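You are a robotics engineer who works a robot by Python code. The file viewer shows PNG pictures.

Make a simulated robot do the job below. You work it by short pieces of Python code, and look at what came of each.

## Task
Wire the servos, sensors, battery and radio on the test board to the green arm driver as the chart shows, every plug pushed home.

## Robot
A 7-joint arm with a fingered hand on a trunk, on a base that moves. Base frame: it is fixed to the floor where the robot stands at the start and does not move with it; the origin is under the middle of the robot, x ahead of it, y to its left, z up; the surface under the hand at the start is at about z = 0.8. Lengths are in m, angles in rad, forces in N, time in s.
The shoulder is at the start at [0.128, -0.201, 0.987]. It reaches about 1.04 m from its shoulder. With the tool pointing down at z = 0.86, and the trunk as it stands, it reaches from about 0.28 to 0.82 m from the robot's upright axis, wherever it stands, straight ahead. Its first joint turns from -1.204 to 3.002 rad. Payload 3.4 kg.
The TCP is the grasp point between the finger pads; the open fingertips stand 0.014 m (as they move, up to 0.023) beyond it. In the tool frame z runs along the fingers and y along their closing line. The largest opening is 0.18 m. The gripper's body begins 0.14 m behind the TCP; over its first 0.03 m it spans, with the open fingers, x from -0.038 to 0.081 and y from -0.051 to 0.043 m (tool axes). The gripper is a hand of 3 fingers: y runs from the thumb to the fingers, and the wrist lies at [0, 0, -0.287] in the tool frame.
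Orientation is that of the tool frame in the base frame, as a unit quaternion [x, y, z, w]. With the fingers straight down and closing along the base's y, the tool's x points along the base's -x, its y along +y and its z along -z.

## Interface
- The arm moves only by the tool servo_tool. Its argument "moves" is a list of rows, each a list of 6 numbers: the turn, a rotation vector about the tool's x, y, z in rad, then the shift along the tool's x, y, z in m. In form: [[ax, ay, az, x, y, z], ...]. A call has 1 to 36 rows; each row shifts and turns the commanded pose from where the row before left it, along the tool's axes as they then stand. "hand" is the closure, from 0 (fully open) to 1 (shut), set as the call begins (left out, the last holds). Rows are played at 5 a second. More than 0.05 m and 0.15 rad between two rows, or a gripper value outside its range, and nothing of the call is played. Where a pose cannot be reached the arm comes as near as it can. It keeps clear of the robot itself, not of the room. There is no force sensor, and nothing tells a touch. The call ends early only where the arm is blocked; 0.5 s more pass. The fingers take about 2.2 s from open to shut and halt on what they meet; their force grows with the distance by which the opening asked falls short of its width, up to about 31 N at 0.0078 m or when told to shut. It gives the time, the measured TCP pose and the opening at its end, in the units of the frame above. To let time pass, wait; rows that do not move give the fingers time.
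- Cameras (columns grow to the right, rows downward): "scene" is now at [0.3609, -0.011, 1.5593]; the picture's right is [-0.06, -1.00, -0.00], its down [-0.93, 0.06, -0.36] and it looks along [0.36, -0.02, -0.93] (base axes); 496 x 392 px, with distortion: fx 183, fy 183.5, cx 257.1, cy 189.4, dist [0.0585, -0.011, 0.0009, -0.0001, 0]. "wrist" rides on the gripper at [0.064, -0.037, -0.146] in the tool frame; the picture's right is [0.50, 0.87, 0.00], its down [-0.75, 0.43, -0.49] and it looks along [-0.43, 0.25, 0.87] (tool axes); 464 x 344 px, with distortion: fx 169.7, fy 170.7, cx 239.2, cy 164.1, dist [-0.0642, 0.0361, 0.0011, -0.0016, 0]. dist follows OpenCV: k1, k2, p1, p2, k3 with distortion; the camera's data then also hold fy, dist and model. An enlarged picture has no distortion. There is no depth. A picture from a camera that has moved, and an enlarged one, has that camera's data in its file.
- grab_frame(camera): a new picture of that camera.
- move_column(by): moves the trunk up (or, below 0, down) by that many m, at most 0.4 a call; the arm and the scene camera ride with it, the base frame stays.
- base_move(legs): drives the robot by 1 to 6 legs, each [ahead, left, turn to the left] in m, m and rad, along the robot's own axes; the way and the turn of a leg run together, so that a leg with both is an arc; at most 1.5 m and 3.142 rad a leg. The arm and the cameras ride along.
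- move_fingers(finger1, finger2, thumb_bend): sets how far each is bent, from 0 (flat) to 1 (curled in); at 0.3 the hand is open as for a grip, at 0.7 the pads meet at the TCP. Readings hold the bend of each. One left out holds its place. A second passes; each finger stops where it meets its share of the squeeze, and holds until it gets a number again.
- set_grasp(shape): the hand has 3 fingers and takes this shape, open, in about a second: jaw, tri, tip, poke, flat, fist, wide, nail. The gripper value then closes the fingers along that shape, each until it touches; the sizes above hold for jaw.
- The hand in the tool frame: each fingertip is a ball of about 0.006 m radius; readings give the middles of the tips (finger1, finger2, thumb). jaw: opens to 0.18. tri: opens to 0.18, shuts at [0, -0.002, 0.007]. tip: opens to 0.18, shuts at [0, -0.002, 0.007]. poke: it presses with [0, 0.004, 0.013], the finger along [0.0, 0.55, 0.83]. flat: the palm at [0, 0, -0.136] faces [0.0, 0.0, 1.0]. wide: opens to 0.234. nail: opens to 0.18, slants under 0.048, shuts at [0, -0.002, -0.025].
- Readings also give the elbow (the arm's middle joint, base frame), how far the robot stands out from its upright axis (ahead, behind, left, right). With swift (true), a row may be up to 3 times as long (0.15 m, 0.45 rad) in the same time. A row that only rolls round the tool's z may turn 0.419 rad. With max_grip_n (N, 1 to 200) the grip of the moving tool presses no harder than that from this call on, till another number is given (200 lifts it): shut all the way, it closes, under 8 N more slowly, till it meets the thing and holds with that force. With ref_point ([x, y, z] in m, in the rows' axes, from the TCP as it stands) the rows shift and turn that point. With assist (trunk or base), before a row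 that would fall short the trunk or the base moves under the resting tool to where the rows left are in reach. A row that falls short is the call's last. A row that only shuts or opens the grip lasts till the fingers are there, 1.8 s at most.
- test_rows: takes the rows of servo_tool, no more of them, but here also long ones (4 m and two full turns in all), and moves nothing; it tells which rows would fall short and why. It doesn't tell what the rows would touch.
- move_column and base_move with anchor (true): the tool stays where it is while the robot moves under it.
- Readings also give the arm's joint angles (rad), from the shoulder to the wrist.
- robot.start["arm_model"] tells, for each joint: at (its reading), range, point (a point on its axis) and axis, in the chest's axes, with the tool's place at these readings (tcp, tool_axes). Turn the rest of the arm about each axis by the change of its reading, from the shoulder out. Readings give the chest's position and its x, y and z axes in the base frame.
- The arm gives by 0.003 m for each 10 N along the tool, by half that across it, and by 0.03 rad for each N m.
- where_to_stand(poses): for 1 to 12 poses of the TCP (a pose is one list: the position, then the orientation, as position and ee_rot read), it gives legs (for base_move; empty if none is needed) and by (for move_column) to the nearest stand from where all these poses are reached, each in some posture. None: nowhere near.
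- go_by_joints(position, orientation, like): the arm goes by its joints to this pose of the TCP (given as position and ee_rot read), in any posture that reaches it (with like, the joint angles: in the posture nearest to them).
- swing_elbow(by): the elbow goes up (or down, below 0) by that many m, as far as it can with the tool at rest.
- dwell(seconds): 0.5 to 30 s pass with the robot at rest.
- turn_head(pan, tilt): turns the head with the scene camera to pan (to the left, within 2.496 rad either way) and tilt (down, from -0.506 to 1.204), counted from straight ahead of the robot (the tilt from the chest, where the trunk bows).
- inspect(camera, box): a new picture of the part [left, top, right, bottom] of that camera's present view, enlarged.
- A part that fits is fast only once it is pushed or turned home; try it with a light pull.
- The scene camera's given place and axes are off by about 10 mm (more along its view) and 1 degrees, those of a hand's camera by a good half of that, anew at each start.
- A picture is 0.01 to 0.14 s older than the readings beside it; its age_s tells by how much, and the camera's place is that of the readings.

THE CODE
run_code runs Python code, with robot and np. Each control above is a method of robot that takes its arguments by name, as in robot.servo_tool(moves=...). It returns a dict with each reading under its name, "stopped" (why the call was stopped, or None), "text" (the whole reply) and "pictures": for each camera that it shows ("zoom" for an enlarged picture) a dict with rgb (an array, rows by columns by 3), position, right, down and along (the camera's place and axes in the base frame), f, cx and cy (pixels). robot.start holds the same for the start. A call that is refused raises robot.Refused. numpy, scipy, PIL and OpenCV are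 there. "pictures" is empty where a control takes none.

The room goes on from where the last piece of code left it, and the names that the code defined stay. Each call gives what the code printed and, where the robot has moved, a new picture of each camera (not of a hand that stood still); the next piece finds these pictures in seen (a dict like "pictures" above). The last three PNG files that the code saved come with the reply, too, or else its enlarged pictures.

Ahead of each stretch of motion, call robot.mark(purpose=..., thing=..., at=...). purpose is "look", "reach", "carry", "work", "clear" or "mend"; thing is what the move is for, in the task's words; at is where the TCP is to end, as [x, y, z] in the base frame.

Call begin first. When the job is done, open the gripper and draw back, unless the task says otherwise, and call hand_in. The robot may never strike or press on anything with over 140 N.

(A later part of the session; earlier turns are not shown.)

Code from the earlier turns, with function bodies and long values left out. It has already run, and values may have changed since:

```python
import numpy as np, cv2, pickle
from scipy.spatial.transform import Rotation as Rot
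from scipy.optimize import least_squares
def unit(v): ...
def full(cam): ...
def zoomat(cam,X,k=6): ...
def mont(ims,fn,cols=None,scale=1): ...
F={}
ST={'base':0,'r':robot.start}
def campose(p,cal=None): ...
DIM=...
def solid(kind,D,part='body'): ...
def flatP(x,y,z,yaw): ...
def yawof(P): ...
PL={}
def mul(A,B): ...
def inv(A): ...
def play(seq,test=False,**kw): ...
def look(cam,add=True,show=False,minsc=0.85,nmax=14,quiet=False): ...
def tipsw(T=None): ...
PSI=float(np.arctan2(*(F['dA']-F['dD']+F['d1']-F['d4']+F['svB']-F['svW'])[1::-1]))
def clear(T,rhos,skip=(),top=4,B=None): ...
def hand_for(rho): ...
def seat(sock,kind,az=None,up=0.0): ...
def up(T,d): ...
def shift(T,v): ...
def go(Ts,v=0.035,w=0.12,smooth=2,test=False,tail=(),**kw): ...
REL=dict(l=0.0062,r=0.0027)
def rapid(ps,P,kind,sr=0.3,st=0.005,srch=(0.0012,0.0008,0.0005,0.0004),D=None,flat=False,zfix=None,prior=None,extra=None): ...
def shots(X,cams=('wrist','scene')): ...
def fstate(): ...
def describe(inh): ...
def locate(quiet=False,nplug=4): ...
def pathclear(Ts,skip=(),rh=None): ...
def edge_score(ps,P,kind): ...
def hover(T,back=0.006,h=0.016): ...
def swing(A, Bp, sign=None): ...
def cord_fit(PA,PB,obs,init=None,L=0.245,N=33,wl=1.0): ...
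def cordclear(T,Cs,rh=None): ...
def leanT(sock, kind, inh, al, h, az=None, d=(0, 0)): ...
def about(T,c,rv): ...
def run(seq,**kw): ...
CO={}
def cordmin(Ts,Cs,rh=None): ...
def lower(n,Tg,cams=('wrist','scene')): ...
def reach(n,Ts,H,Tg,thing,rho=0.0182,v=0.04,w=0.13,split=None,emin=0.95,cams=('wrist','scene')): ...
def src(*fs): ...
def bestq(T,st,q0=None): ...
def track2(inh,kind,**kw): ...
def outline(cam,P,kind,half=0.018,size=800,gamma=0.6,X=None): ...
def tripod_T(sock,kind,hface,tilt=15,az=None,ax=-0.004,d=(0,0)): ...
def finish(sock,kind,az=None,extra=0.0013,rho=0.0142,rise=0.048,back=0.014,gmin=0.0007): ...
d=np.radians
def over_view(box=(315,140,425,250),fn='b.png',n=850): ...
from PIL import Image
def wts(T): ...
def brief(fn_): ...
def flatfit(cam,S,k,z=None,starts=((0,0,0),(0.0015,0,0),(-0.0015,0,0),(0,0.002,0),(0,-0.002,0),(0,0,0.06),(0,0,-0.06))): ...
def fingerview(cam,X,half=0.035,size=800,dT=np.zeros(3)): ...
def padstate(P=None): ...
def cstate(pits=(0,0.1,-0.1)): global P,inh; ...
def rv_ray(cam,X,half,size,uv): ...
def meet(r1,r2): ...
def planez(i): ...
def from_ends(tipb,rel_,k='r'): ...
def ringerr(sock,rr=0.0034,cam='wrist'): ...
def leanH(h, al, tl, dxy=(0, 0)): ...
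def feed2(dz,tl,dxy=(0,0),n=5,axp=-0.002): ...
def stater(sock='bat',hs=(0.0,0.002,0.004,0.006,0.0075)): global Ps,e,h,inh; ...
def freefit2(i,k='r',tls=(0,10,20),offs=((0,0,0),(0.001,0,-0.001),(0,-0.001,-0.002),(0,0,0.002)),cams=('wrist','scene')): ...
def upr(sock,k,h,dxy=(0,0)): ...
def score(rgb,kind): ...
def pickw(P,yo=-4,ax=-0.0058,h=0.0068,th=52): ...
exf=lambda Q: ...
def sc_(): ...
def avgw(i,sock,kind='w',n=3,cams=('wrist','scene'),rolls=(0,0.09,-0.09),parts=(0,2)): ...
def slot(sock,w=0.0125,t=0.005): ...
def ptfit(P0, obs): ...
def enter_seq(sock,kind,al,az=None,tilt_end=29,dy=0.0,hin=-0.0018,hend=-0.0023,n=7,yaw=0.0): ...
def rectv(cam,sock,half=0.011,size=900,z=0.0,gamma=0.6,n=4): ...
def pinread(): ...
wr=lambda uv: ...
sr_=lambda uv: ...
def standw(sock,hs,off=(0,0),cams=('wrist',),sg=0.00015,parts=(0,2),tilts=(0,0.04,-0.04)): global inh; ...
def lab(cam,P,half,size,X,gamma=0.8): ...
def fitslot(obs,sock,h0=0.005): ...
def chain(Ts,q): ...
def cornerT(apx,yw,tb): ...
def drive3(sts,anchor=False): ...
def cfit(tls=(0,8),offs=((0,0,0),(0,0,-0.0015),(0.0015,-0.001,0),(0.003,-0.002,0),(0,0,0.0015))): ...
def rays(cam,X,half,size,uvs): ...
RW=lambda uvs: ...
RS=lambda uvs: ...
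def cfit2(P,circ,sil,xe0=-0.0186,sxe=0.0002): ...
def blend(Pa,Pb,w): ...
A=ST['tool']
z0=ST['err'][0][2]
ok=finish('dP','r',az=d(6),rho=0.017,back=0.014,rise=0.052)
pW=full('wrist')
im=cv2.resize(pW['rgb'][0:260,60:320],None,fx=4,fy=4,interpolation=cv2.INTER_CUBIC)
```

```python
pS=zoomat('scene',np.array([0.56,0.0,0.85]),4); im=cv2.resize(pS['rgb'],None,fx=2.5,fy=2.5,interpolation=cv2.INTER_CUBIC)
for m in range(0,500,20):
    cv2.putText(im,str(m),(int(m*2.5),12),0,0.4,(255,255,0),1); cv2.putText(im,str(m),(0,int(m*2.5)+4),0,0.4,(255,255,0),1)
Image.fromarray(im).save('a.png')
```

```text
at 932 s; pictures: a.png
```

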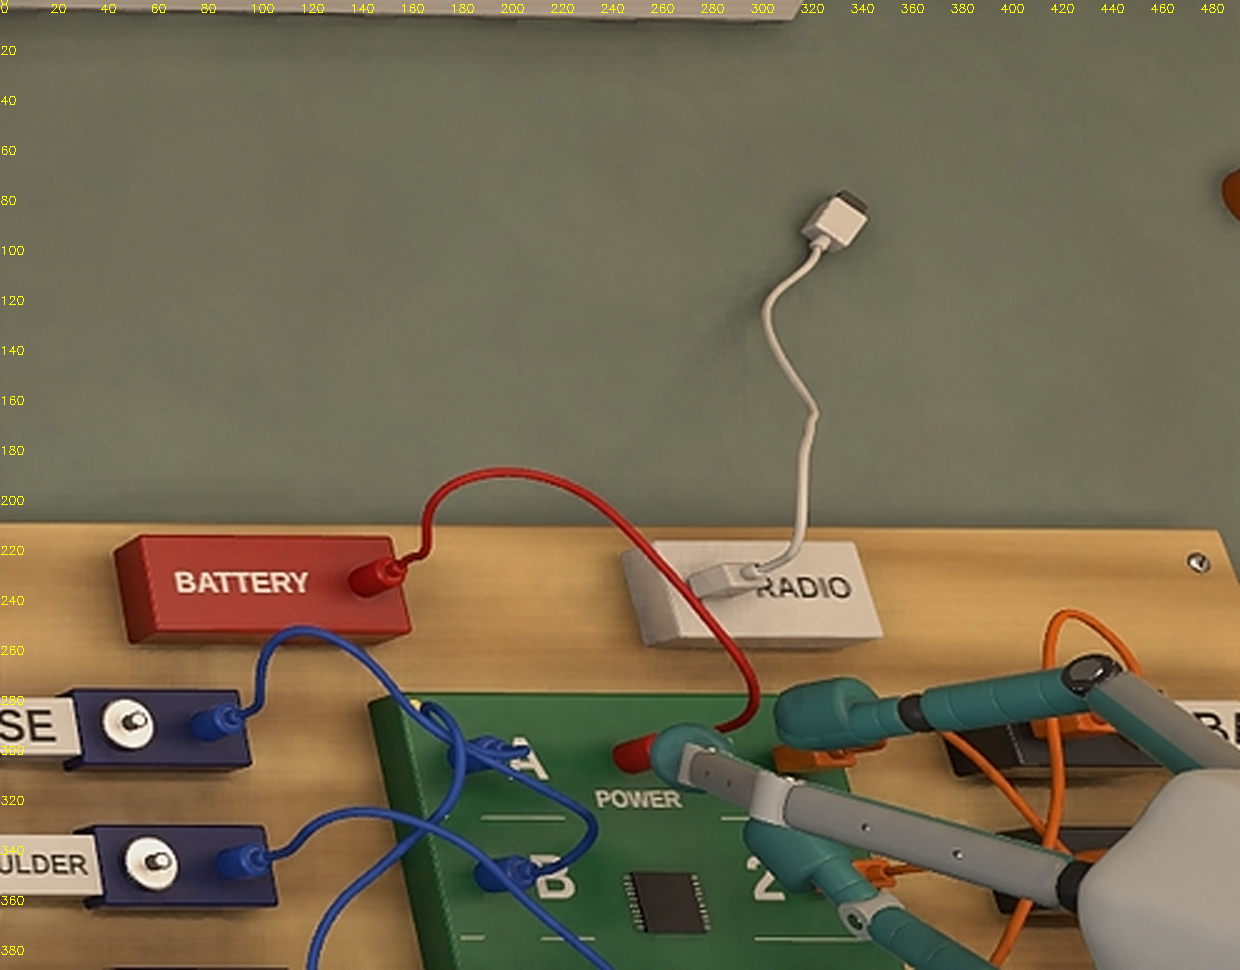

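```python
sS=lambda L:(pS,[(a/2.5,b/2.5) for a,b in L]); sW=lambda L:(pW,[(60+a/4,b/4) for a,b in L])
Xr=cord_fit(seat('bat','r'),seat('dP','r'),[sS([(425,550),(430,510),(460,480),(510,472),(570,487),(620,525),(680,590),(735,655),(755,690),(745,718)]),sW([(590,810),(550,858),(500,874),(462,845),(462,800),(490,760),(560,722),(620,670),(680,610),(715,575)])],init=[(0.52,0.115,0.905),(0.52,0.10,0.935),(0.475,0.03,0.92)],L=0.25,wl=0.3)
ST['parts']=(0,1,2); Pf=flatfit(('wrist','scene'),PL['w1R'],'w',0.805); PL['w1R']=Pf
Xw=cord_fit(seat('rad','w'),PL['w1R'],[sS([(790,560),(802,530),(803,480),(815,412),(790,370),(767,318),(780,290),(808,265)]),sW([(470,412),(410,418),(355,400),(320,360),(303,300),(298,260),(260,215),(215,160),(185,120)])],init=[(0.55,-0.04,0.885),(0.61,-0.07,0.85),(0.66,-0.09,0.815)],L=0.26,wl=0.3)
for X_ in (Xr,Xw): print(X_[::4].round(3).tolist(),np.linalg.norm(np.diff(X_,axis=0),axis=1).sum())
CO['r1']=Xr; CO['w1']=Xw; Cs=list(CO.values()); Cs2=[v for k,v in CO.items() if k!='w1']
r=ST['r']; cur=tuple(r['robot x, y, heading']); ch=(np.array(r['chest position']),np.array(r['chest axes']).T)
Tw=pickw(PL['w1R'],yo=0); H=hover(Tw,0.005,0.017); A=ST['tool']; f,an,ro=swing(A,H,-1); print(A[0],np.degrees([an,ro]),clear(Tw,[0.0185]*3,top=4))
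Ts=[(A[0]+[0.0,-0.004,0.03],f(0.02)),(np.array([0.49,-0.025,0.96]),f(0.15)),(np.array([0.60,-0.085,0.935]),f(0.55)),(H[0]+[-0.02,0.012,0.045],f(0.95)),H]
print(cordmin(Ts,Cs,[0.0185]*3), pathclear(Ts,rh=[0.0185]*3)); print(go(Ts+[Tw],v=0.04,w=0.13,test=True)); q=chain(Ts+[Tw],np.array(r['joint angles']))
inhW=mul(inv(Tw),PL['w1R'])
for az in (PSI,):
  for T in (leanT('dR','w',inhW,d(17),0.007,az),leanT('dR','w',inhW,d(17),-0.001,az),tripod_T('dR','w',0.008,27,az,-0.004),tripod_T('dR','w',0.0,20,az,-0.004)):
    b=bestq(T,cur); print(np.degrees(np.arccos(-T[1][2,2])).round(),clear(T,[0.007,0.0155,0.013],top=3),cordclear(T,Cs2,[0.007,0.0155,0.013]),round(b[0],2),b[1].round(1),b[2].round(2))
```

```text
('wrist', 'scene') 0.805 [ 0.7126 -0.1403  0.8056] -0.664 [232, 232, 231, 231, 231, 227, 225] [189, 177]
[[0.51, 0.106, 0.864], [0.513, 0.112, 0.893], [0.528, 0.111, 0.918], [0.524, 0.086, 0.933], [0.512, 0.059, 0.929], [0.491, 0.04, 0.919], [0.468, 0.02, 0.915], [0.455, 0.008, 0.891], [0.452, 0.009, 0.86]] 0.2459912621028631
[[0.526, -0.033, 0.86], [0.539, -0.036, 0.884], [0.567, -0.044, 0.881], [0.588, -0.062, 0.867], [0.61, -0.074, 0.851], [0.631, -0.078, 0.829], [0.655, -0.092, 0.817], [0.678, -0.111, 0.81], [0.7, -0.131, 0.806]] 0.24434637015996086
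[0.4368 0.0058 0.9028] [  26.0745 -120.9336] [(0.6, 'table', 'f2.0'), (2.4, 'w1R', 'th.0'), (58.4, 'board', 'f2.30'), (73.1, 'radio', 'f2.30')]
(9.7, 'th.0', 0) (((9.6, 'w1R', 'th.0'), 39), 40)
every row is in reach
[0.437 0.002 0.933] [-0.64  1.25  1.81  1.88 -1.55  1.96  0.72] 0.0 [ 0.09 -0.09  0.94]
[ 0.49  -0.025  0.96 ] [-0.6   1.38  1.78  1.72 -1.66  1.96  0.38] 0.0 [ 0.13 -0.09  0.97]
[ 0.6   -0.085  0.935] [-0.62  1.51  1.61  1.53 -1.87  1.72 -0.54] 0.0 [ 0.17 -0.08  0.99]
[ 0.685 -0.123  0.88 ] [-0.66  1.61  1.4   1.42 -2.02  1.44 -1.31] 0.0 [ 0.21 -0.07  1.01]
[ 0.705 -0.135  0.835] [-0.65  1.63  1.25  1.37 -2.02  1.3  -1.37] 0.0 [ 0.22 -0.07  1.01]
[ 0.709 -0.138  0.818] [-0.6   1.63  1.15  1.36 -2.01  1.25 -1.36] 0.0 [ 0.22 -0.07  1.01]
35.0 [(14.6, 'driver', 'f1.47'), (25.8, 'cab_dC', 'f2.50'), (27.6, 'cab_d3', 'th.50')] (np.float64(19.3), 'f2.22', np.float64(152.5)) 0.19 [-0.6  0.8  1.8  2.2 -1.5  1.8  0.9] [-0.06 -0.03  0.84]
35.0 [(6.6, 'driver', 'f1.47'), (24.9, 'cab_dC', 'f2.50'), (26.9, 'cab_d3', 'th.50')] (np.float64(15.6), 'f2.24', np.float64(152.75)) 0.2 [-0.6  0.7  1.8  2.2 -1.5  1.7  0.9] [-0.06 -0.03  0.84]
27.0 [(12.6, 'driver', 'f1.47'), (24.8, 'cab_dC', 'f2.50'), (26.7, 'cab_d3', 'th.50')] (np.float64(18.4), 'f2.24', np.float64(152.0)) 0.15 [-0.6  0.9  1.8  2.1 -1.5  1.9  1. ] [-0.03 -0.05  0.87]
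20.0 [(5.7, 'driver', 'f1.0'), (24.1, 'cab_dC', 'f2.15'), (24.5, 'in_dC', 'f2.49')] (np.float64(15.4), 'f2.30', np.float64(150.75)) 0.09 [-0.7  1.   1.8  2.1 -1.5  1.9  1. ] [-0.01 -0.07  0.9 ]
at 932 s; pictures: scene, wrist, 12458_zoom.png, 12459_zoom.png
```

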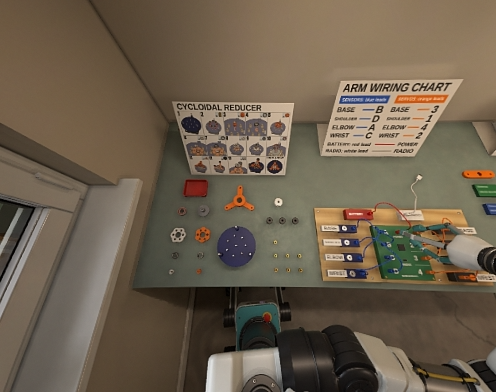

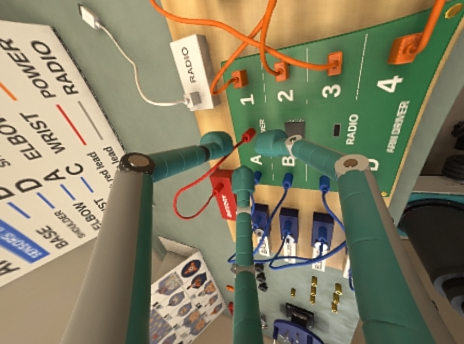

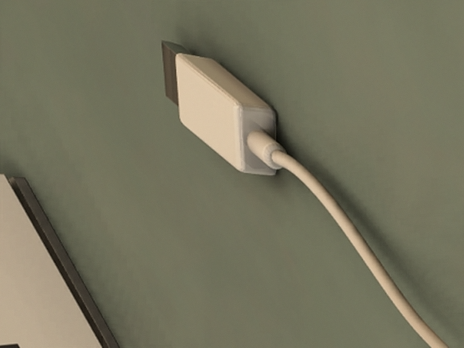

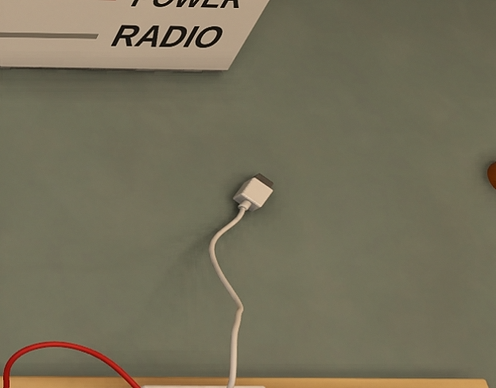

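```python
locate(); look('scene',add=False,quiet=True)
mont([rectv('wrist','dR',size=700,gamma=0.7),rectv('scene','dR',size=700,gamma=0.7,n=8)],'a.png'); print(F['dR'],F['dP'],F['rad'])
```

```text
locate 1 ['radT', 'batT', 'snlS'] rms 0.22 sd [0.52 0.17 0.32] vis-read mm [ 0.8  0.2 -1.8] mrad [1. 2. 1.]
ray per mm up [-0.1   0.38]
ray per mm up [ 0.02 -0.74]
[ 0.3567 -0.0023  0.8343] [0.4523 0.0085 0.8343] [ 0.5256 -0.0335  0.8343]
at 932 s; pictures: a.png
```

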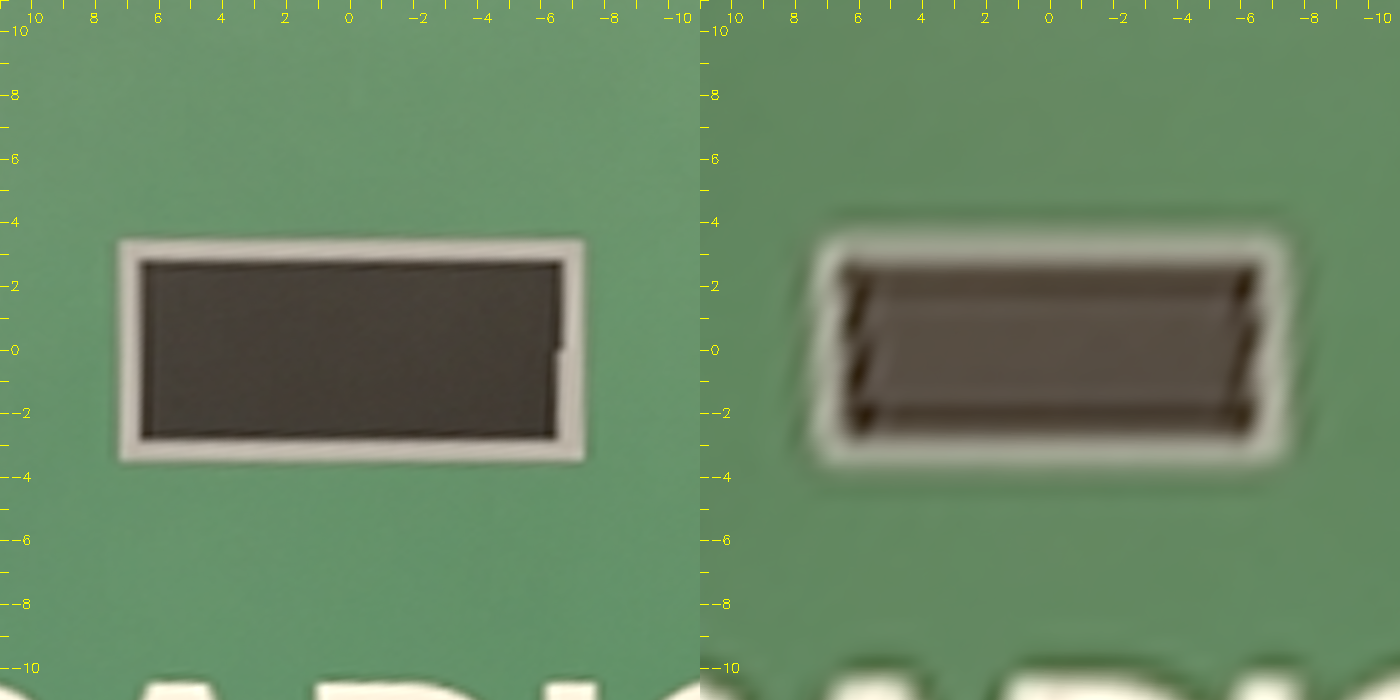

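```python
reach('w1R',Ts,H,Tw,'free plug of the white radio lead',rho=0.0185); print(ST['r']['joint angles'],ST['r']['elbow'])
ST['parts']=(0,1,2); Pf=flatfit(('wrist','scene'),flatP(*PL['w1R'][0],yawof(PL['w1R'])),'w'); Pf1=flatfit('wrist',Pf,'w')
mont([outline(c,Pf,'w',0.026,650,gamma=0.9) for c in ('wrist','scene')],'a.png')
```

```text
rows 20 t 936.2 read-cmd mm [-7.5 -0.5 -9.7] mrad [-7.  5. -5.] gap 0.0254 bend [0.64, 0.64, 0.64] elbow z 1.0032
clock: 936.2
position: [0.7068, -0.138, 0.8327]
ee_rot: [0.944, -0.068, 0.264, 0.185]
finger_gap: 0.0254
shape: jaw
bend: [0.64, 0.64, 0.64]
fingertips: [[0.0156, 0.0088, 0.0066], [-0.0157, 0.0101, 0.0068], [-0.0001, -0.0186, 0.0072]]
joint angles: [-0.822, 1.62, 1.454, 1.391, -2.047, 1.335, -1.372]
elbow: [0.2155, -0.0719, 1.0032]
joints allow a turn about the tool's z of: [4.363, -1.571]
trunk travel left (down, up): [-0.099, 0.443]
robot x, y, heading: [-0.0683, 0.4642, 0.196]
stands out: [0.669, 0.285, 0.266, 0.776]
chest position: [0.0396, 0.4837, 0.994]
chest axes: [[0.9123, 0.1858, -0.3649], [-0.197, 0.9804, 0.0068], [0.359, 0.0657, 0.931]]
head pan, tilt: [-0.063, 1.201]
locate 0 ['gbox2'] rms 0.03 sd [1.3  2.33 1.54] vis-read mm [ 0.2 -0.4 -0.6] mrad [-2. -1. -0.]
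tool-aim mm [ 1.55 -3.68 -2.51] mrad [-5. 10. -7.]
t 936.2 bend [0.64, 0.64, 0.64] rho [17.9, 18.6, 18.6] lat [-0.2, -0.9, -0.1] z [6.6 6.8 7.2]
w1R moved [ 0.3 -0.5 -1.6] yaw -0.682 pitch -1.9 roll -0.5 [153, 81] 167
tips in plug mm [[11.0, -1.6, 34.3], [-9.1, -18.7, 17.3], [-9.8, 14.0, 16.4]]
[-0.822, 1.62, 1.454, 1.391, -2.047, 1.335, -1.372] [0.2155, -0.0719, 1.0032]
('wrist', 'scene') None [ 0.7128 -0.1408  0.804 ] -0.669 [172, 172, 171, 171, 171, 171, 170] [143, 98]
wrist None [ 0.7129 -0.1414  0.803 ] -0.664 [118, 118, 118, 118, 118, 118, 117] [148]
at 936 s; pictures: scene, wrist, a.png
```

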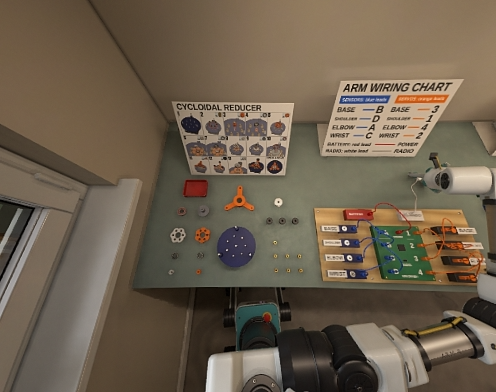

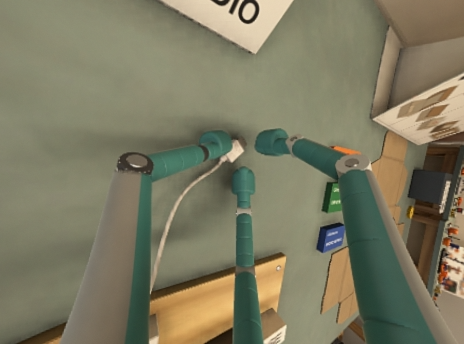

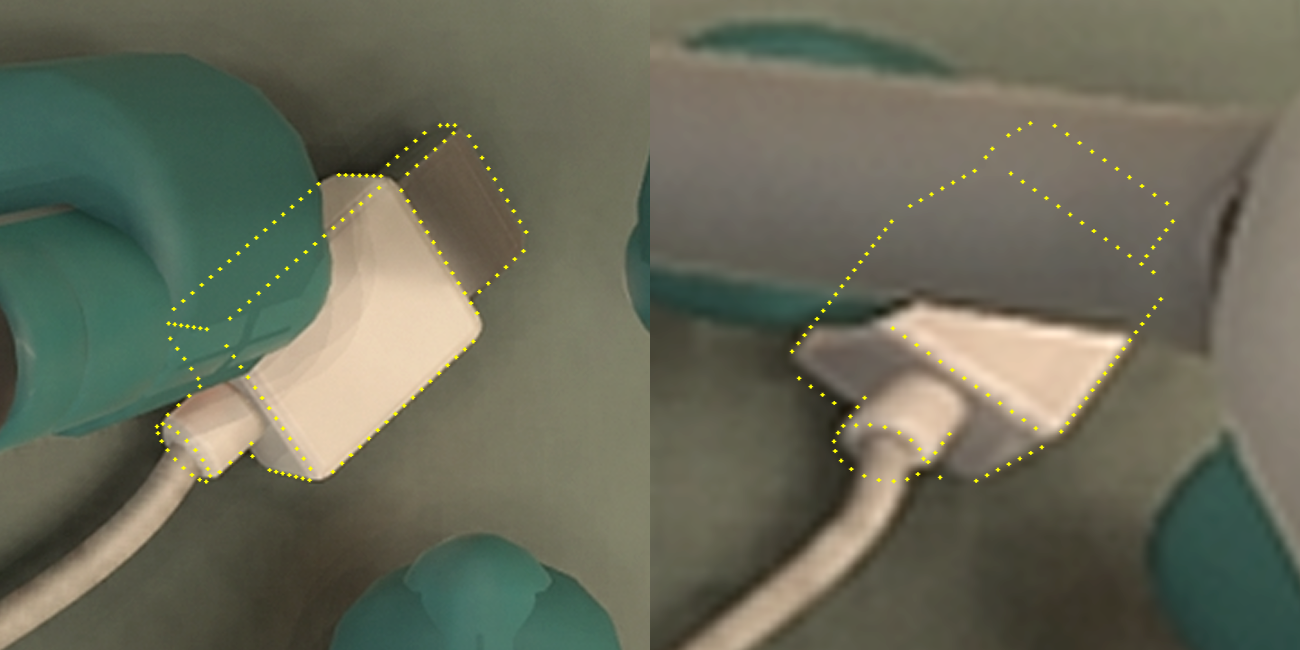

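```python
PL['w1R']=flatP(Pf[0][0],Pf[0][1],0.805,yawof(Pf)); Tw=up(pickw(PL['w1R'],yo=0,ax=-0.0055,h=0.0066),Pf[0][2]-0.805); PL['w1R']=Pf; Z0=ST['err'][0][2]
t_=go([hover(Tw,0.0005,0.005),Tw],v=0.006,w=0.06,smooth=1,test=True); print(t_)
if t_.startswith('every'):
    q=lower('w1R',Tw); print('give',round((ST['err'][0][2]-Z0)*1e3,1))
    ST['parts']=(0,1,2); Pf=flatfit(('wrist','scene'),flatP(*PL['w1R'][0],yawof(PL['w1R'])),'w'); print(((tipsw()-Pf[0])@Pf[1]*1e3).round(1))
    mont([outline(c,Pf,'w',0.026,650,gamma=0.9) for c in ('wrist','scene')],'a.png')
```

```text
every row is in reach
rows 5 t 937.8 read-cmd mm [-8.1  1.2 -6.8] mrad [ 1. -2. -4.] gap 0.0255 bend [0.64, 0.64, 0.64] elbow z 1.003
locate 0 [] rms 0 sd [0. 0. 0.] vis-read mm [-0.3 -1.5  0.2] mrad [-2.  0. -1.]
tool-aim mm [-1.07  0.66  3.68] mrad [ 8. -6. -1.]
t 937.8 bend [0.64, 0.64, 0.64] rho [17.9, 18.6, 18.6] lat [-0.2, -0.9, -0.1] z [6.6 6.8 7.2]
w1R moved [-1.3 -1.1  0.5] yaw -0.674 pitch -1.0 roll -0.6 [208, 24] 165
tips in plug mm [[13.1, 1.5, 21.1], [-7.2, -15.1, 3.9], [-7.8, 17.6, 3.8]]
tips over table [25.7  9.1  8.5]
give 2.9
('wrist', 'scene') None [ 0.7115 -0.1421  0.8042] -0.668 [179, 178, 178, 177, 177, 176, 176] [207, 66]
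[[ 13.4   1.8  21.1]
 [ -7.4 -14.7   4.5]
 [ -7.8  17.9   4. ]]
at 938 s; pictures: scene, wrist, a.png
```

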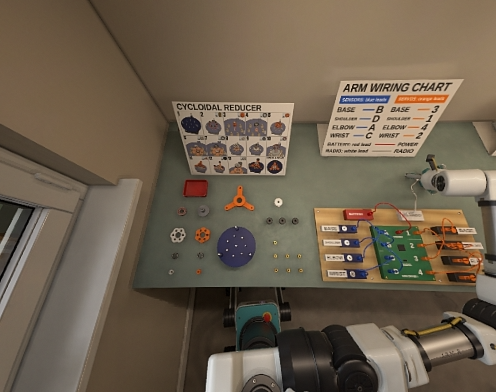

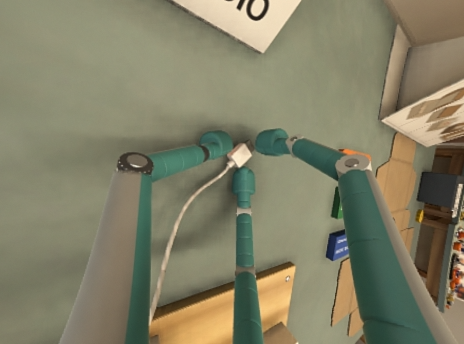

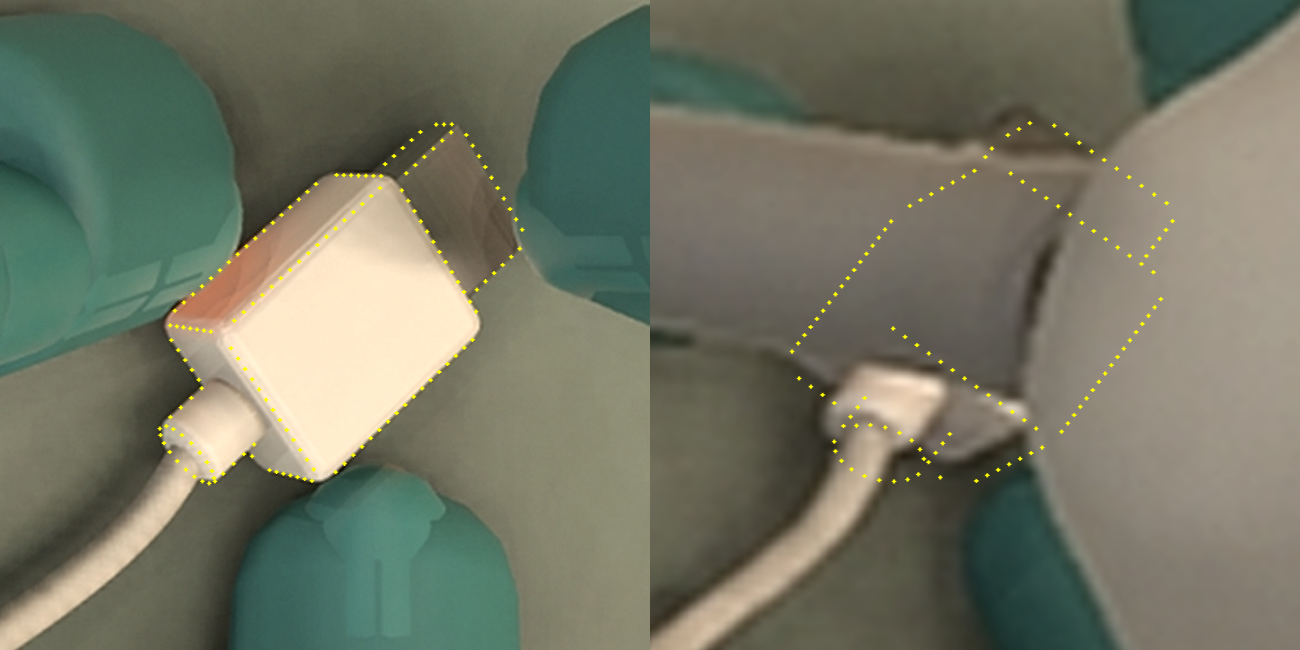

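```python
Z0=ST['err'][0][2]; C=ST['cmd']; D=Pf[1]@np.array([0.0006,-0.0015,-0.0026])
play([shift(C,D*[1,1,0.5]),shift(C,D)]); print('give',round((ST['err'][0][2]-Z0)*1e3,1)); locate(); look('scene',add=False,quiet=True); fstate()
Pf=flatfit('wrist',Pf,'w'); print(((tipsw()-Pf[0])@Pf[1]*1e3).round(1))
mont([outline(c,Pf,'w',0.026,650,gamma=0.9) for c in ('wrist','scene')],'a.png')
```

```text
rows 2 t 938.4 read-cmd mm [-7.9  2.5 -4.5] mrad [-1. -4. -6.] gap 0.0262 bend [0.64, 0.65, 0.64] elbow z 1.003
give 2.3
locate 0 [] rms 0 sd [0. 0. 0.] vis-read mm [-1.3 -1.6  0. ] mrad [-0.  3. -1.]
t 938.4 bend [0.64, 0.65, 0.64] rho [17.9, 18.6, 18.6] lat [-0.2, -0.9, -0.1] z [6.6 6.8 7.2]
wrist None [ 0.7104 -0.1423  0.8037] -0.669 [151, 151, 151, 151, 151, 150, 150] [203]
[[ 13.3   1.5  21.1]
 [ -7.5 -15.1   4.5]
 [ -7.8  17.6   4. ]]
at 938 s; pictures: scene, wrist, a.png
```

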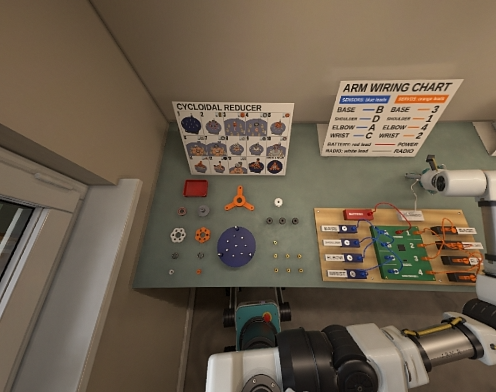

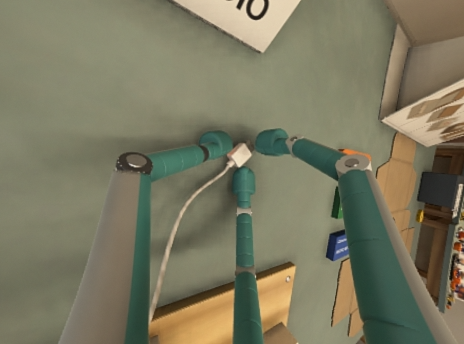

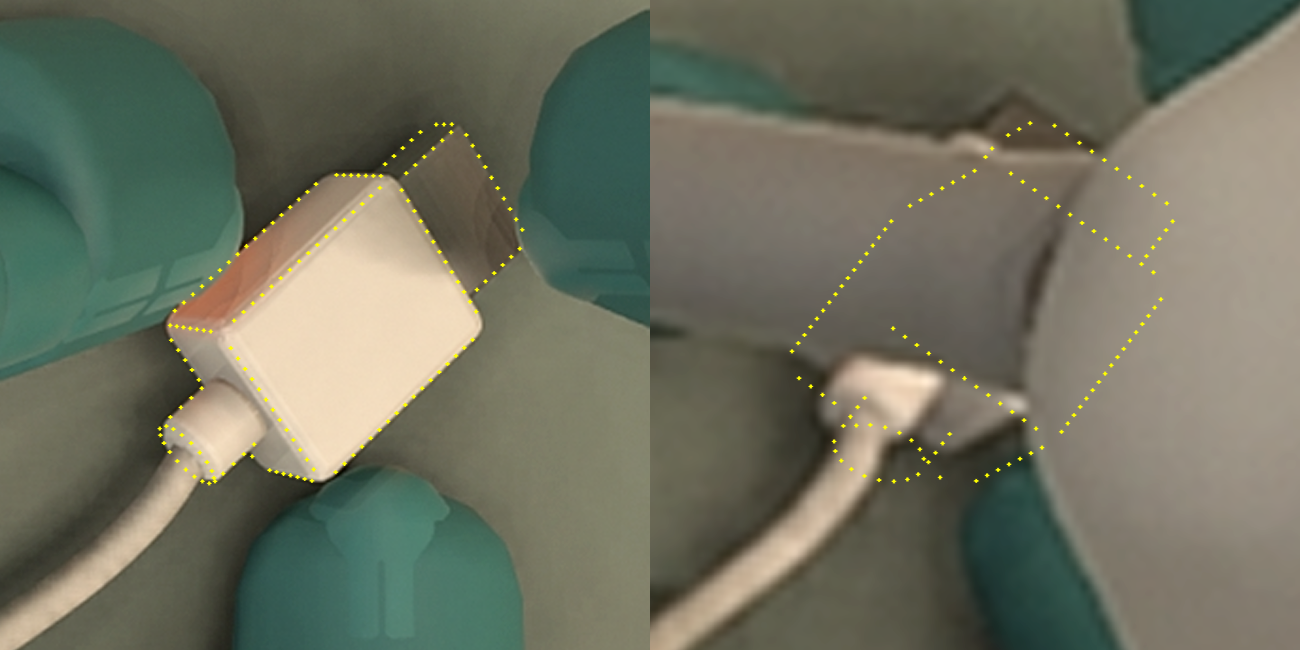

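```python
C=ST['cmd']; play([up(C,0.0036)]); print('z err',ST['err'][0]*1e3); locate(); Pf=flatfit('wrist',Pf,'w'); print(((tipsw()-Pf[0])@Pf[1]*1e3).round(1))
play([ST['cmd']],hand=hand_for(0.0112),max_grip_n=7); fstate(); locate(); look('scene',add=False,quiet=True); PL.pop('w1R'); ST['was']=Pf
tp=tipsw(); print('pinch dist',round(np.linalg.norm(tp[1]-tp[2])*1e3,1),'tips h',((tp[:,2]-0.8)*1e3).round(1)); ST['parts']=(0,1,2)
inh=track2(mul(inv(ST['tool']),Pf),'w',sd=0.003,ds=(-0.0015,0,0.0015)); describe(inh); Q=mul(ST['tool'],inh); print('lowest mm',round(((solid('w',DIM['w'])@Q[1].T+Q[0])[:,2].min()-0.8)*1e3,1))
mont([outline(c,Q,'w',0.024,650,gamma=0.9) for c in ('wrist','scene')],'a.png')
```

```text
rows 1 t 938.9 read-cmd mm [-8.3  1.  -7.6] mrad [ 1. -0. -5.] gap 0.0255 bend [0.64, 0.64, 0.64] elbow z 1.0019
z err [-8.2927  0.9645 -7.6447]
locate 0 [] rms 0 sd [0. 0. 0.] vis-read mm [-0.9 -0.  -1. ] mrad [-0. -1. -2.]
wrist None [ 0.7111 -0.1416  0.8026] -0.667 [155, 154, 154, 154, 154, 153, 73] [205]
[[ 13.2   0.5  21.7]
 [ -7.2 -15.9   4.4]
 [ -7.9  16.7   4.6]]
rows 1 t 940.3 read-cmd mm [-8.5  1.5 -8.4] mrad [-1. -0. -5.] gap 0.0153 bend [0.7, 0.66, 0.67] elbow z 1.0019
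clock: 940.3
position: [0.7082, -0.1376, 0.8187]
ee_rot: [0.943, -0.07, 0.271, 0.179]
finger_gap: 0.0153
shape: jaw
bend: [0.7, 0.66, 0.67]
fingertips: [[0.0073, 0.0036, 0.0053], [-0.0117, 0.0091, 0.0077], [0.0, -0.0129, 0.007]]
joint angles: [-0.833, 1.607, 1.429, 1.393, -2.037, 1.286, -1.354]
elbow: [0.2118, -0.0724, 1.0019]
joints allow a turn about the tool's z of: [4.363, -1.571]
trunk travel left (down, up): [-0.099, 0.443]
robot x, y, heading: [-0.0684, 0.4642, 0.196]
stands out: [0.666, 0.285, 0.266, 0.772]
chest position: [0.0396, 0.4837, 0.994]
chest axes: [[0.9123, 0.1858, -0.365], [-0.197, 0.9804, 0.0068], [0.3591, 0.0657, 0.931]]
head pan, tilt: [-0.063, 1.201]
t 940.3 bend [0.7, 0.66, 0.67] rho [8.1, 14.7, 12.9] lat [-0.5, -2.0, -0.0] z [5.3 7.7 7. ]
locate 0 [] rms 0 sd [0. 0. 0.] vis-read mm [-0.2 -2.1 -0.2] mrad [-2.  1. -1.]
pinch dist 24.9 tips h [19.3  8.9  9.1]
inh [52, 94] scores [(76, np.float64(-1.6)), (74, np.float64(-2.3)), (73, np.float64(-1.0)), (73, np.float64(-0.5)), (72, np.float64(-2.5)), (66, np.float64(-2.1))] moved mm [-0.3  0.8  1.3] deg [ 1.4  0.8 -0.4]
theta 51.3 z in plug [ 0.63 -0.01 -0.78] tips in plug mm [[6.2, -0.4, 15.5], [-2.9, -14.9, 5.3], [-4.1, 10.0, 4.8]]
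lowest mm -1.3
at 940 s; pictures: scene, wrist, a.png
```

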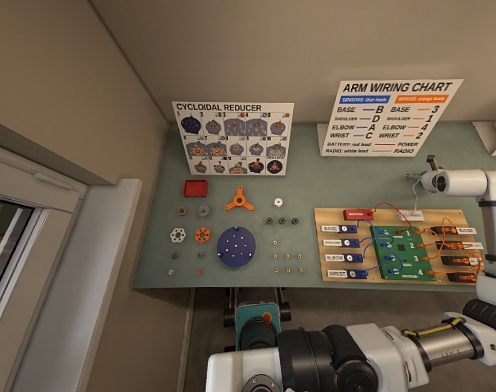

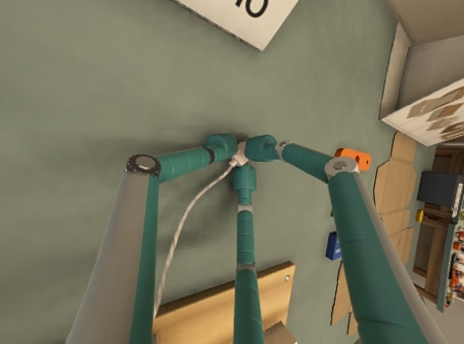

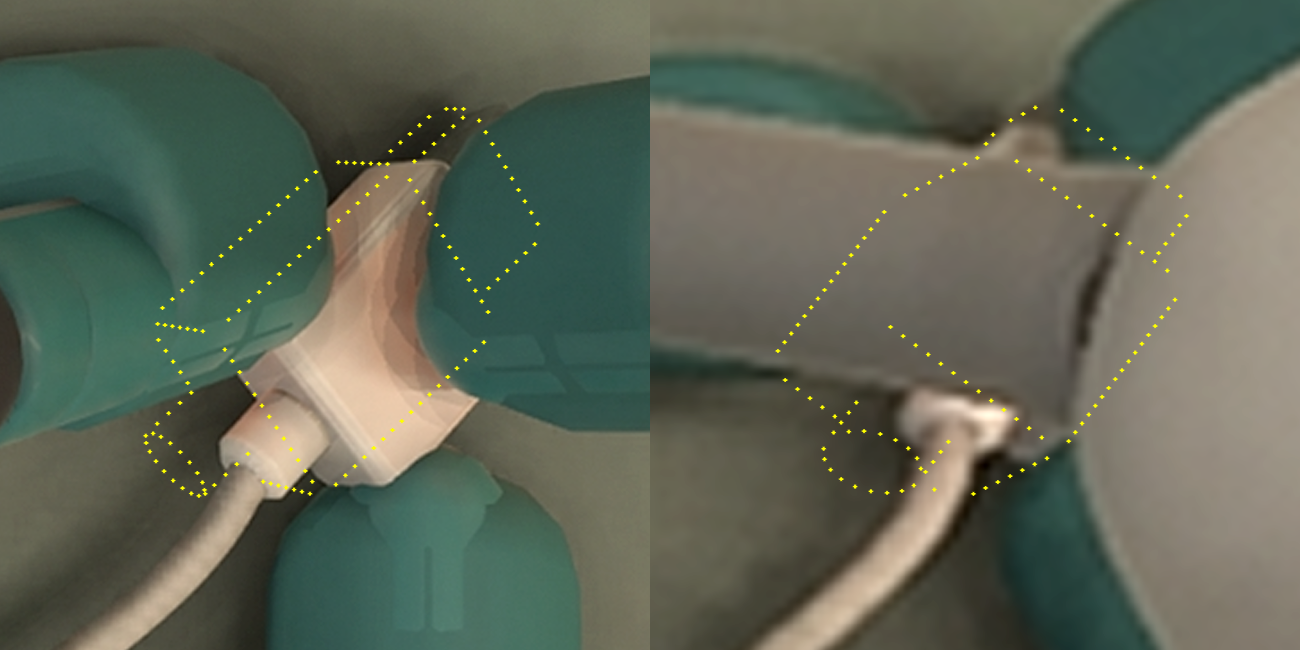

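```python
def widew(P0,cams=('wrist','scene'),pits=(0,0.15,0.3),offs=((0,0,0),(0.002,-0.002,0.002),(0.003,-0.002,0.004),(0.002,-0.004,0.002)),yws=(0,0.12,-0.12),rls=(0,),parts=(0,2)):
    ps=shots(P0[0],cams); ST['parts']=parts; out=[]
    for o in offs:
        for pt in pits:
            for yw in yws:
              for rl in rls:
                S=about((P0[0]+P0[1]@np.array(o),P0[1]),P0[0]+P0[1]@np.array(o),P0[1]@np.array([rl,pt,yw])); Pc,info,E=rapid(ps,S,'w',sr=0.3,st=0.006,srch=(0.002,0.0012,0.0008,0.0005,0.0004)); out.append((edge_score(ps,Pc,'w'),Pc,info))
    out.sort(key=lambda a:-a[0]); print([(round(o[0]),((o[1][0]-P0[0])@P0[1]*1e3).round(1).tolist(),np.degrees(Rot.from_matrix(P0[1].T@o[1][1]).as_rotvec()).round().tolist(),o[2]['n']) for o in out[:5]])
    Q=out[0][1]; mont([outline(c,Q,'w',0.024,700,gamma=0.9) for c in cams],'a.png'); i=mul(inv(ST['tool']),Q); describe(i); return i
i2=widew(Pf)
```

```text
[(74, [10.3, -12.1, -16.0], [-13.0, 1.0, -1.0], [74, 43]), (67, [6.1, -4.2, -2.5], [1.0, 5.0, 5.0], [91, 21]), (62, [2.9, -1.7, 2.7], [-1.0, -1.0, 4.0], [93, 12]), (62, [2.8, -1.5, 3.2], [-1.0, 3.0, 2.0], [95, 9]), (62, [2.9, -1.7, 2.8], [-1.0, -1.0, 4.0], [92, 9])]
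theta 51.5 z in plug [ 0.62  0.18 -0.76] tips in plug mm [[-4.7, 4.6, 34.5], [-13.8, -7.0, 21.2], [-15.1, 17.3, 26.7]]
at 940 s; pictures: a.png
```

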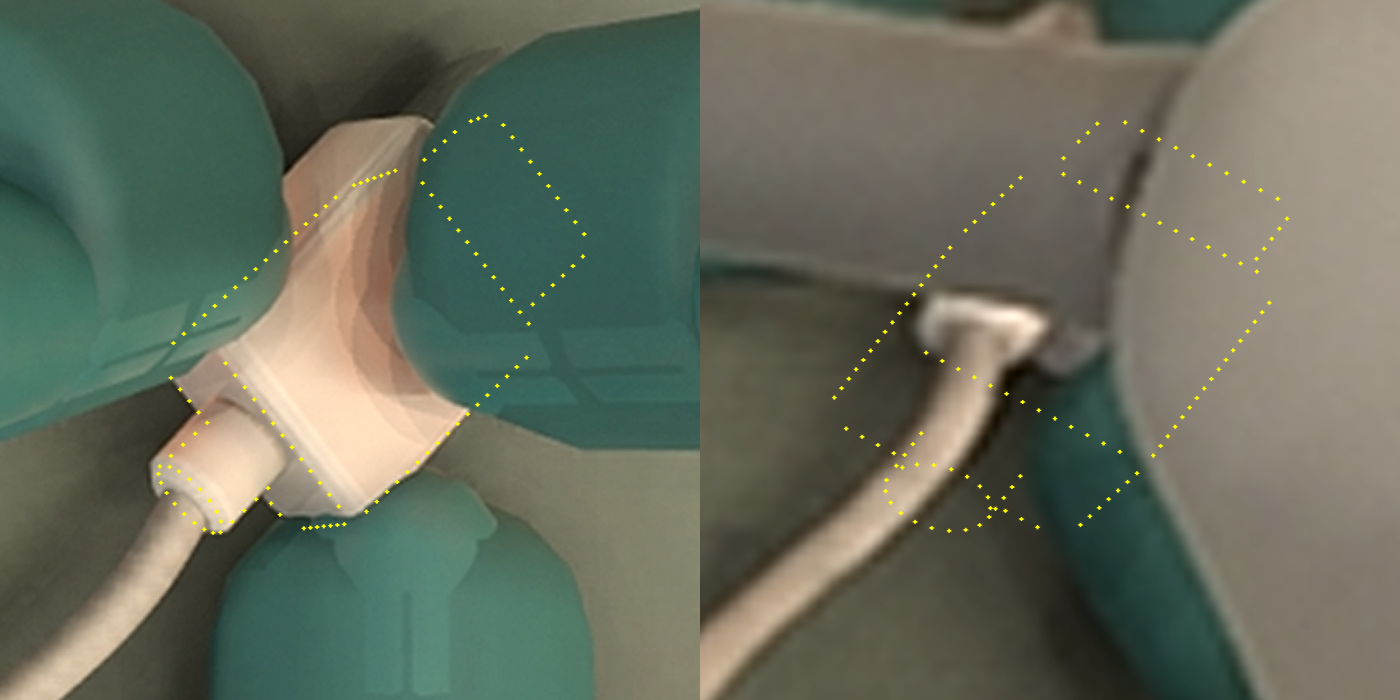

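```python
S=about((Pf[0]+Pf[1]@np.array([0.0029,-0.0017,0.0027]),Pf[1]),Pf[0]+Pf[1]@np.array([0.0029,-0.0017,0.0027]),Pf[1]@np.radians([-1,0,4]))
ps=shots(S[0],('wrist',)); ST['parts']=(0,2); Pc,info,E=rapid(ps,S,'w',sr=0.1,st=0.002,srch=(0.0008,0.0005,0.0004)); inh=mul(inv(ST['tool']),Pc); describe(inh); print(info['n'],Pc[0],np.degrees(np.arcsin(Pc[1][2,:2])))
mont([outline(c,Pc,'w',0.024,700,gamma=0.9) for c in ('wrist','scene')],'a.png')
```

```text
theta 53.0 z in plug [ 0.6  -0.03 -0.8 ] tips in plug mm [[3.3, 1.5, 14.4], [-7.4, -11.8, 3.9], [-6.4, 13.2, 4.5]]
[93] [ 0.7125 -0.1451  0.8049] [ 0.8319 -0.9307]
at 940 s; pictures: a.png
```

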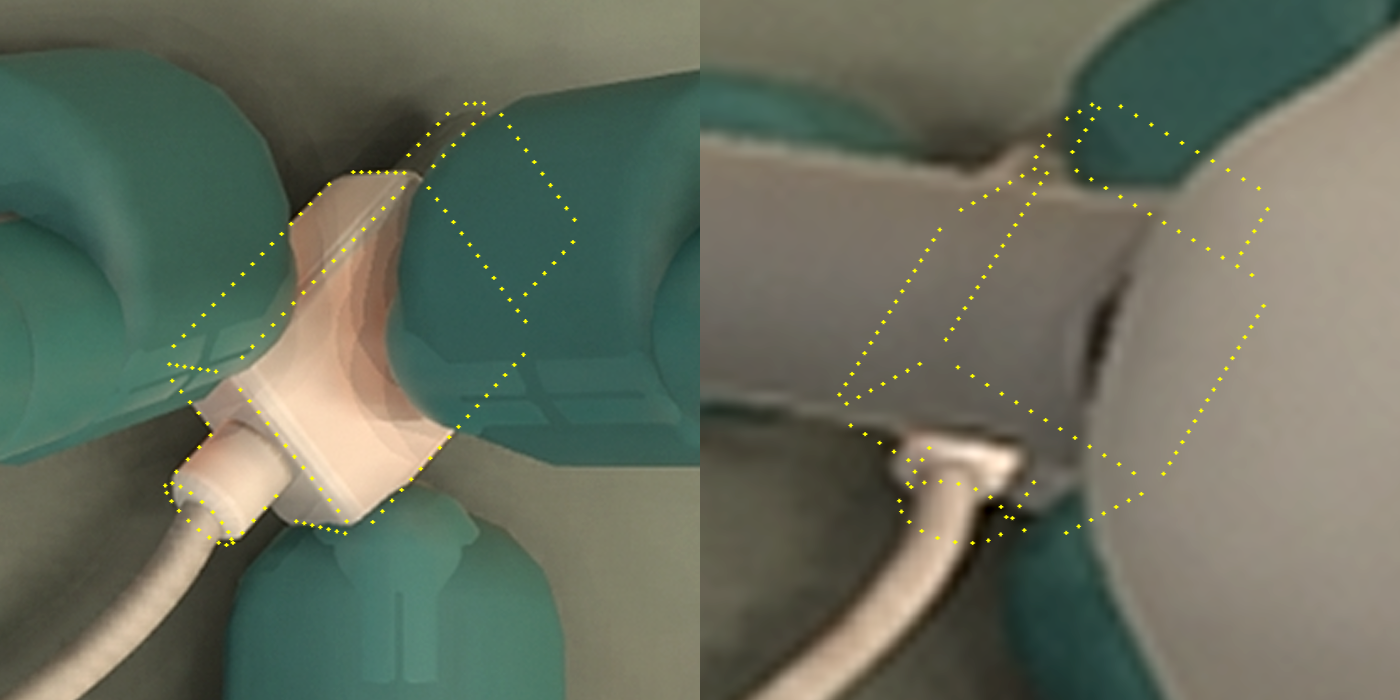

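```python
t=campose(zoomat('wrist',Pc[0],6))[1]; inh=mul(inv(ST['tool']),shift(Pc,unit(t-Pc[0])*0.0018)); describe(inh)
robot.mark(purpose='carry',thing='plug of the white lead to RADIO',at=[float(x) for x in leanT('dR','w',inh,d(15),0.003)[0]])
A=ST['tool']; go([up(A,0.007),shift(A,[-0.012,0.007,0.03])],v=0.009,w=0.06); fstate(); locate(); look('scene',add=False,quiet=True); ST['parts']=(0,2)
i2=widew(mul(ST['tool'],inh),pits=(0,0.1,-0.1),offs=((0,0,0),(0.001,0,-0.001),(0,0,0.001)),yws=(0,0.06,-0.06)); tp=tipsw(); print('pinch',round(np.linalg.norm(tp[1]-tp[2])*1e3,1))
```

```text
theta 53.0 z in plug [ 0.6  -0.03 -0.8 ] tips in plug mm [[3.9, 0.7, 12.9], [-6.7, -12.5, 2.4], [-5.8, 12.4, 3.0]]
rows 6 t 942.2 read-cmd mm [-6.7 -0.2 -8.2] mrad [-3.  0. -6.] gap 0.0153 bend [0.72, 0.67, 0.66] elbow z 1.0058
t 942.2 bend [0.72, 0.67, 0.66] rho [2.1, 15.0, 12.9] lat [-0.8, -0.4, -0.0] z [3.5 6.4 7. ]
locate 0 ['svlB', 'link'] rms 0.03 sd [1.28 0.64 0.92] vis-read mm [ 0.9  0.3 -0.2] mrad [ 2.  1. -0.]
[(60, [3.3, -3.0, -7.3], [-3.0, 5.0, 1.0], [71, 28]), (59, [2.2, -2.2, -5.4], [-4.0, 0.0, 3.0], [64, 28]), (58, [1.8, -1.8, -4.6], [-4.0, -0.0, 3.0], [60, 29]), (58, [1.8, -1.8, -4.5], [-4.0, -0.0, 3.0], [60, 28]), (58, [1.8, -1.8, -4.5], [-4.0, -0.0, 3.0], [61, 27])]
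theta 48.3 z in plug [ 0.67  0.   -0.75] tips in plug mm [[-6.7, 3.5, 17.7], [-13.0, -9.2, 8.2], [-9.7, 15.0, 10.3]]
pinch 24.4
at 942 s; pictures: scene, wrist, a.png
```

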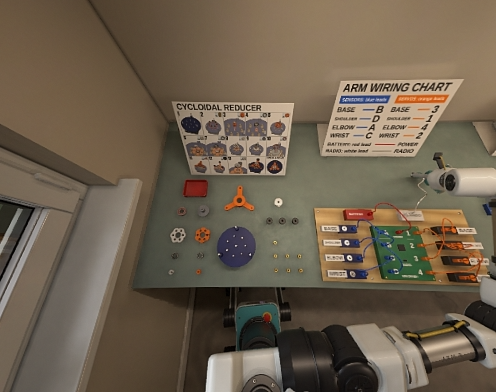

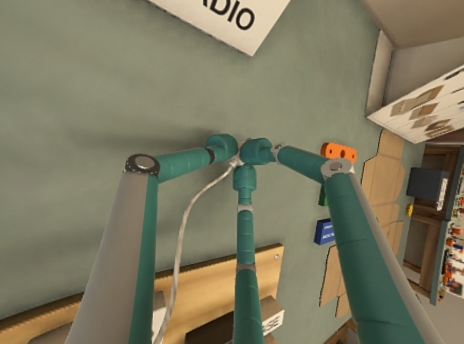

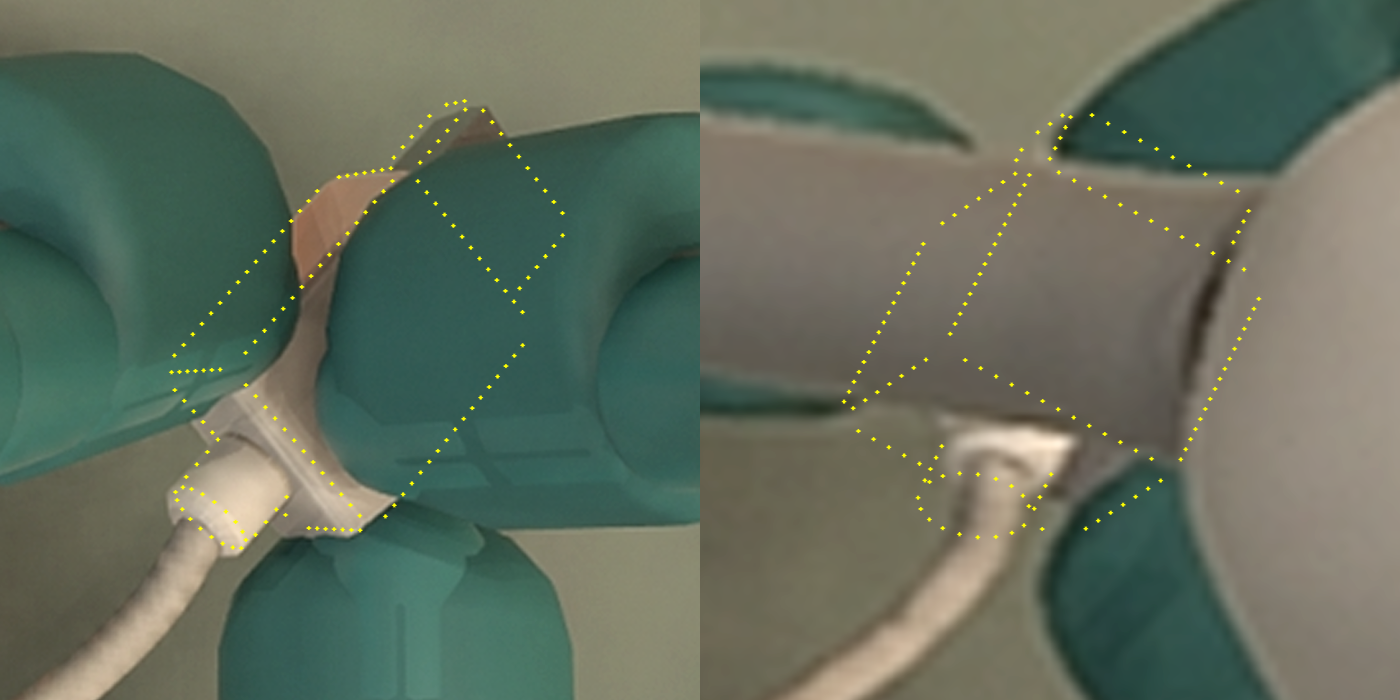

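```python
Q=mul(ST['tool'],i2); XW=Q[0].copy(); D=DIM['w']; L_,W2,T2=D['L']/2,D['W']/2,D['T']/2; Lt=L_+D['tl']; print(REL)
wr=lambda uv:rv_ray('wrist',XW,0.024,700,uv); sr_=lambda uv:rv_ray('scene',XW,0.024,700,uv)
obs=[(wr((488,106)),(Lt,D['tw']/2,D['tt']/2),2e-4),(wr((446,114)),(Lt,D['tw']/2,-D['tt']/2),3e-4),(wr((410,172)),(L_,W2-0.0002,T2-0.0002),4e-4),(wr((336,177)),(L_,W2,-T2),3e-4),(wr((357,536)),(-L_+0.0002,-W2+0.0002,T2-0.0002),3e-4),(wr((288,538)),(-L_+0.0002,-W2+0.0002,-T2+0.0002),4e-4),(wr((203,522)),(-L_-0.006,0,0),3e-4),(sr_((300,458)),(-L_-0.006,0,0),1.2e-3)]
def ptfitp(P0,obs,sy=0.0006):
    tp=tipsw(); c=(tp[1]+tp[2])/2
    def Pof(x): return P0[0]+x[:3]*1e-3,P0[1]@Rot.from_rotvec(x[3:]*0.05).as_matrix()
    def f(x):
        P=Pof(x); o=[]
        for (a,u_),m,sd in obs: v=P[0]+P[1]@np.array(m)-a; o+=list((v-u_*(v@u_))/sd)
        return np.r_[o,((c-P[0])@P[1][:,1])/sy]
    s=least_squares(f,np.zeros(6)); print('res mm',[round(float(np.linalg.norm(s.fun[3*i:3*i+3])*obs[i][2]*1e3),2) for i in range(len(obs))],round(s.fun[-1]*sy*1e3,2)); return Pof(s.x)
Q2=ptfitp(mul(ST['tool'],inh),obs); i3=mul(inv(ST['tool']),Q2); describe(i3)
mont([outline(c,Q2,'w',0.024,700,gamma=0.9,X=XW) for c in ('wrist','scene')],'a.png')
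```

```text
{'l': 0.006, 'r': 0.003}
res mm [0.07, 0.2, 0.62, 0.26, 0.57, 0.15, 0.49, 1.58] 0.45
theta 47.5 z in plug [ 0.68  0.06 -0.73] tips in plug mm [[-4.4, 1.2, 12.9], [-9.6, -11.7, 3.1], [-8.0, 12.6, 5.7]]
at 942 s; pictures: a.png
```

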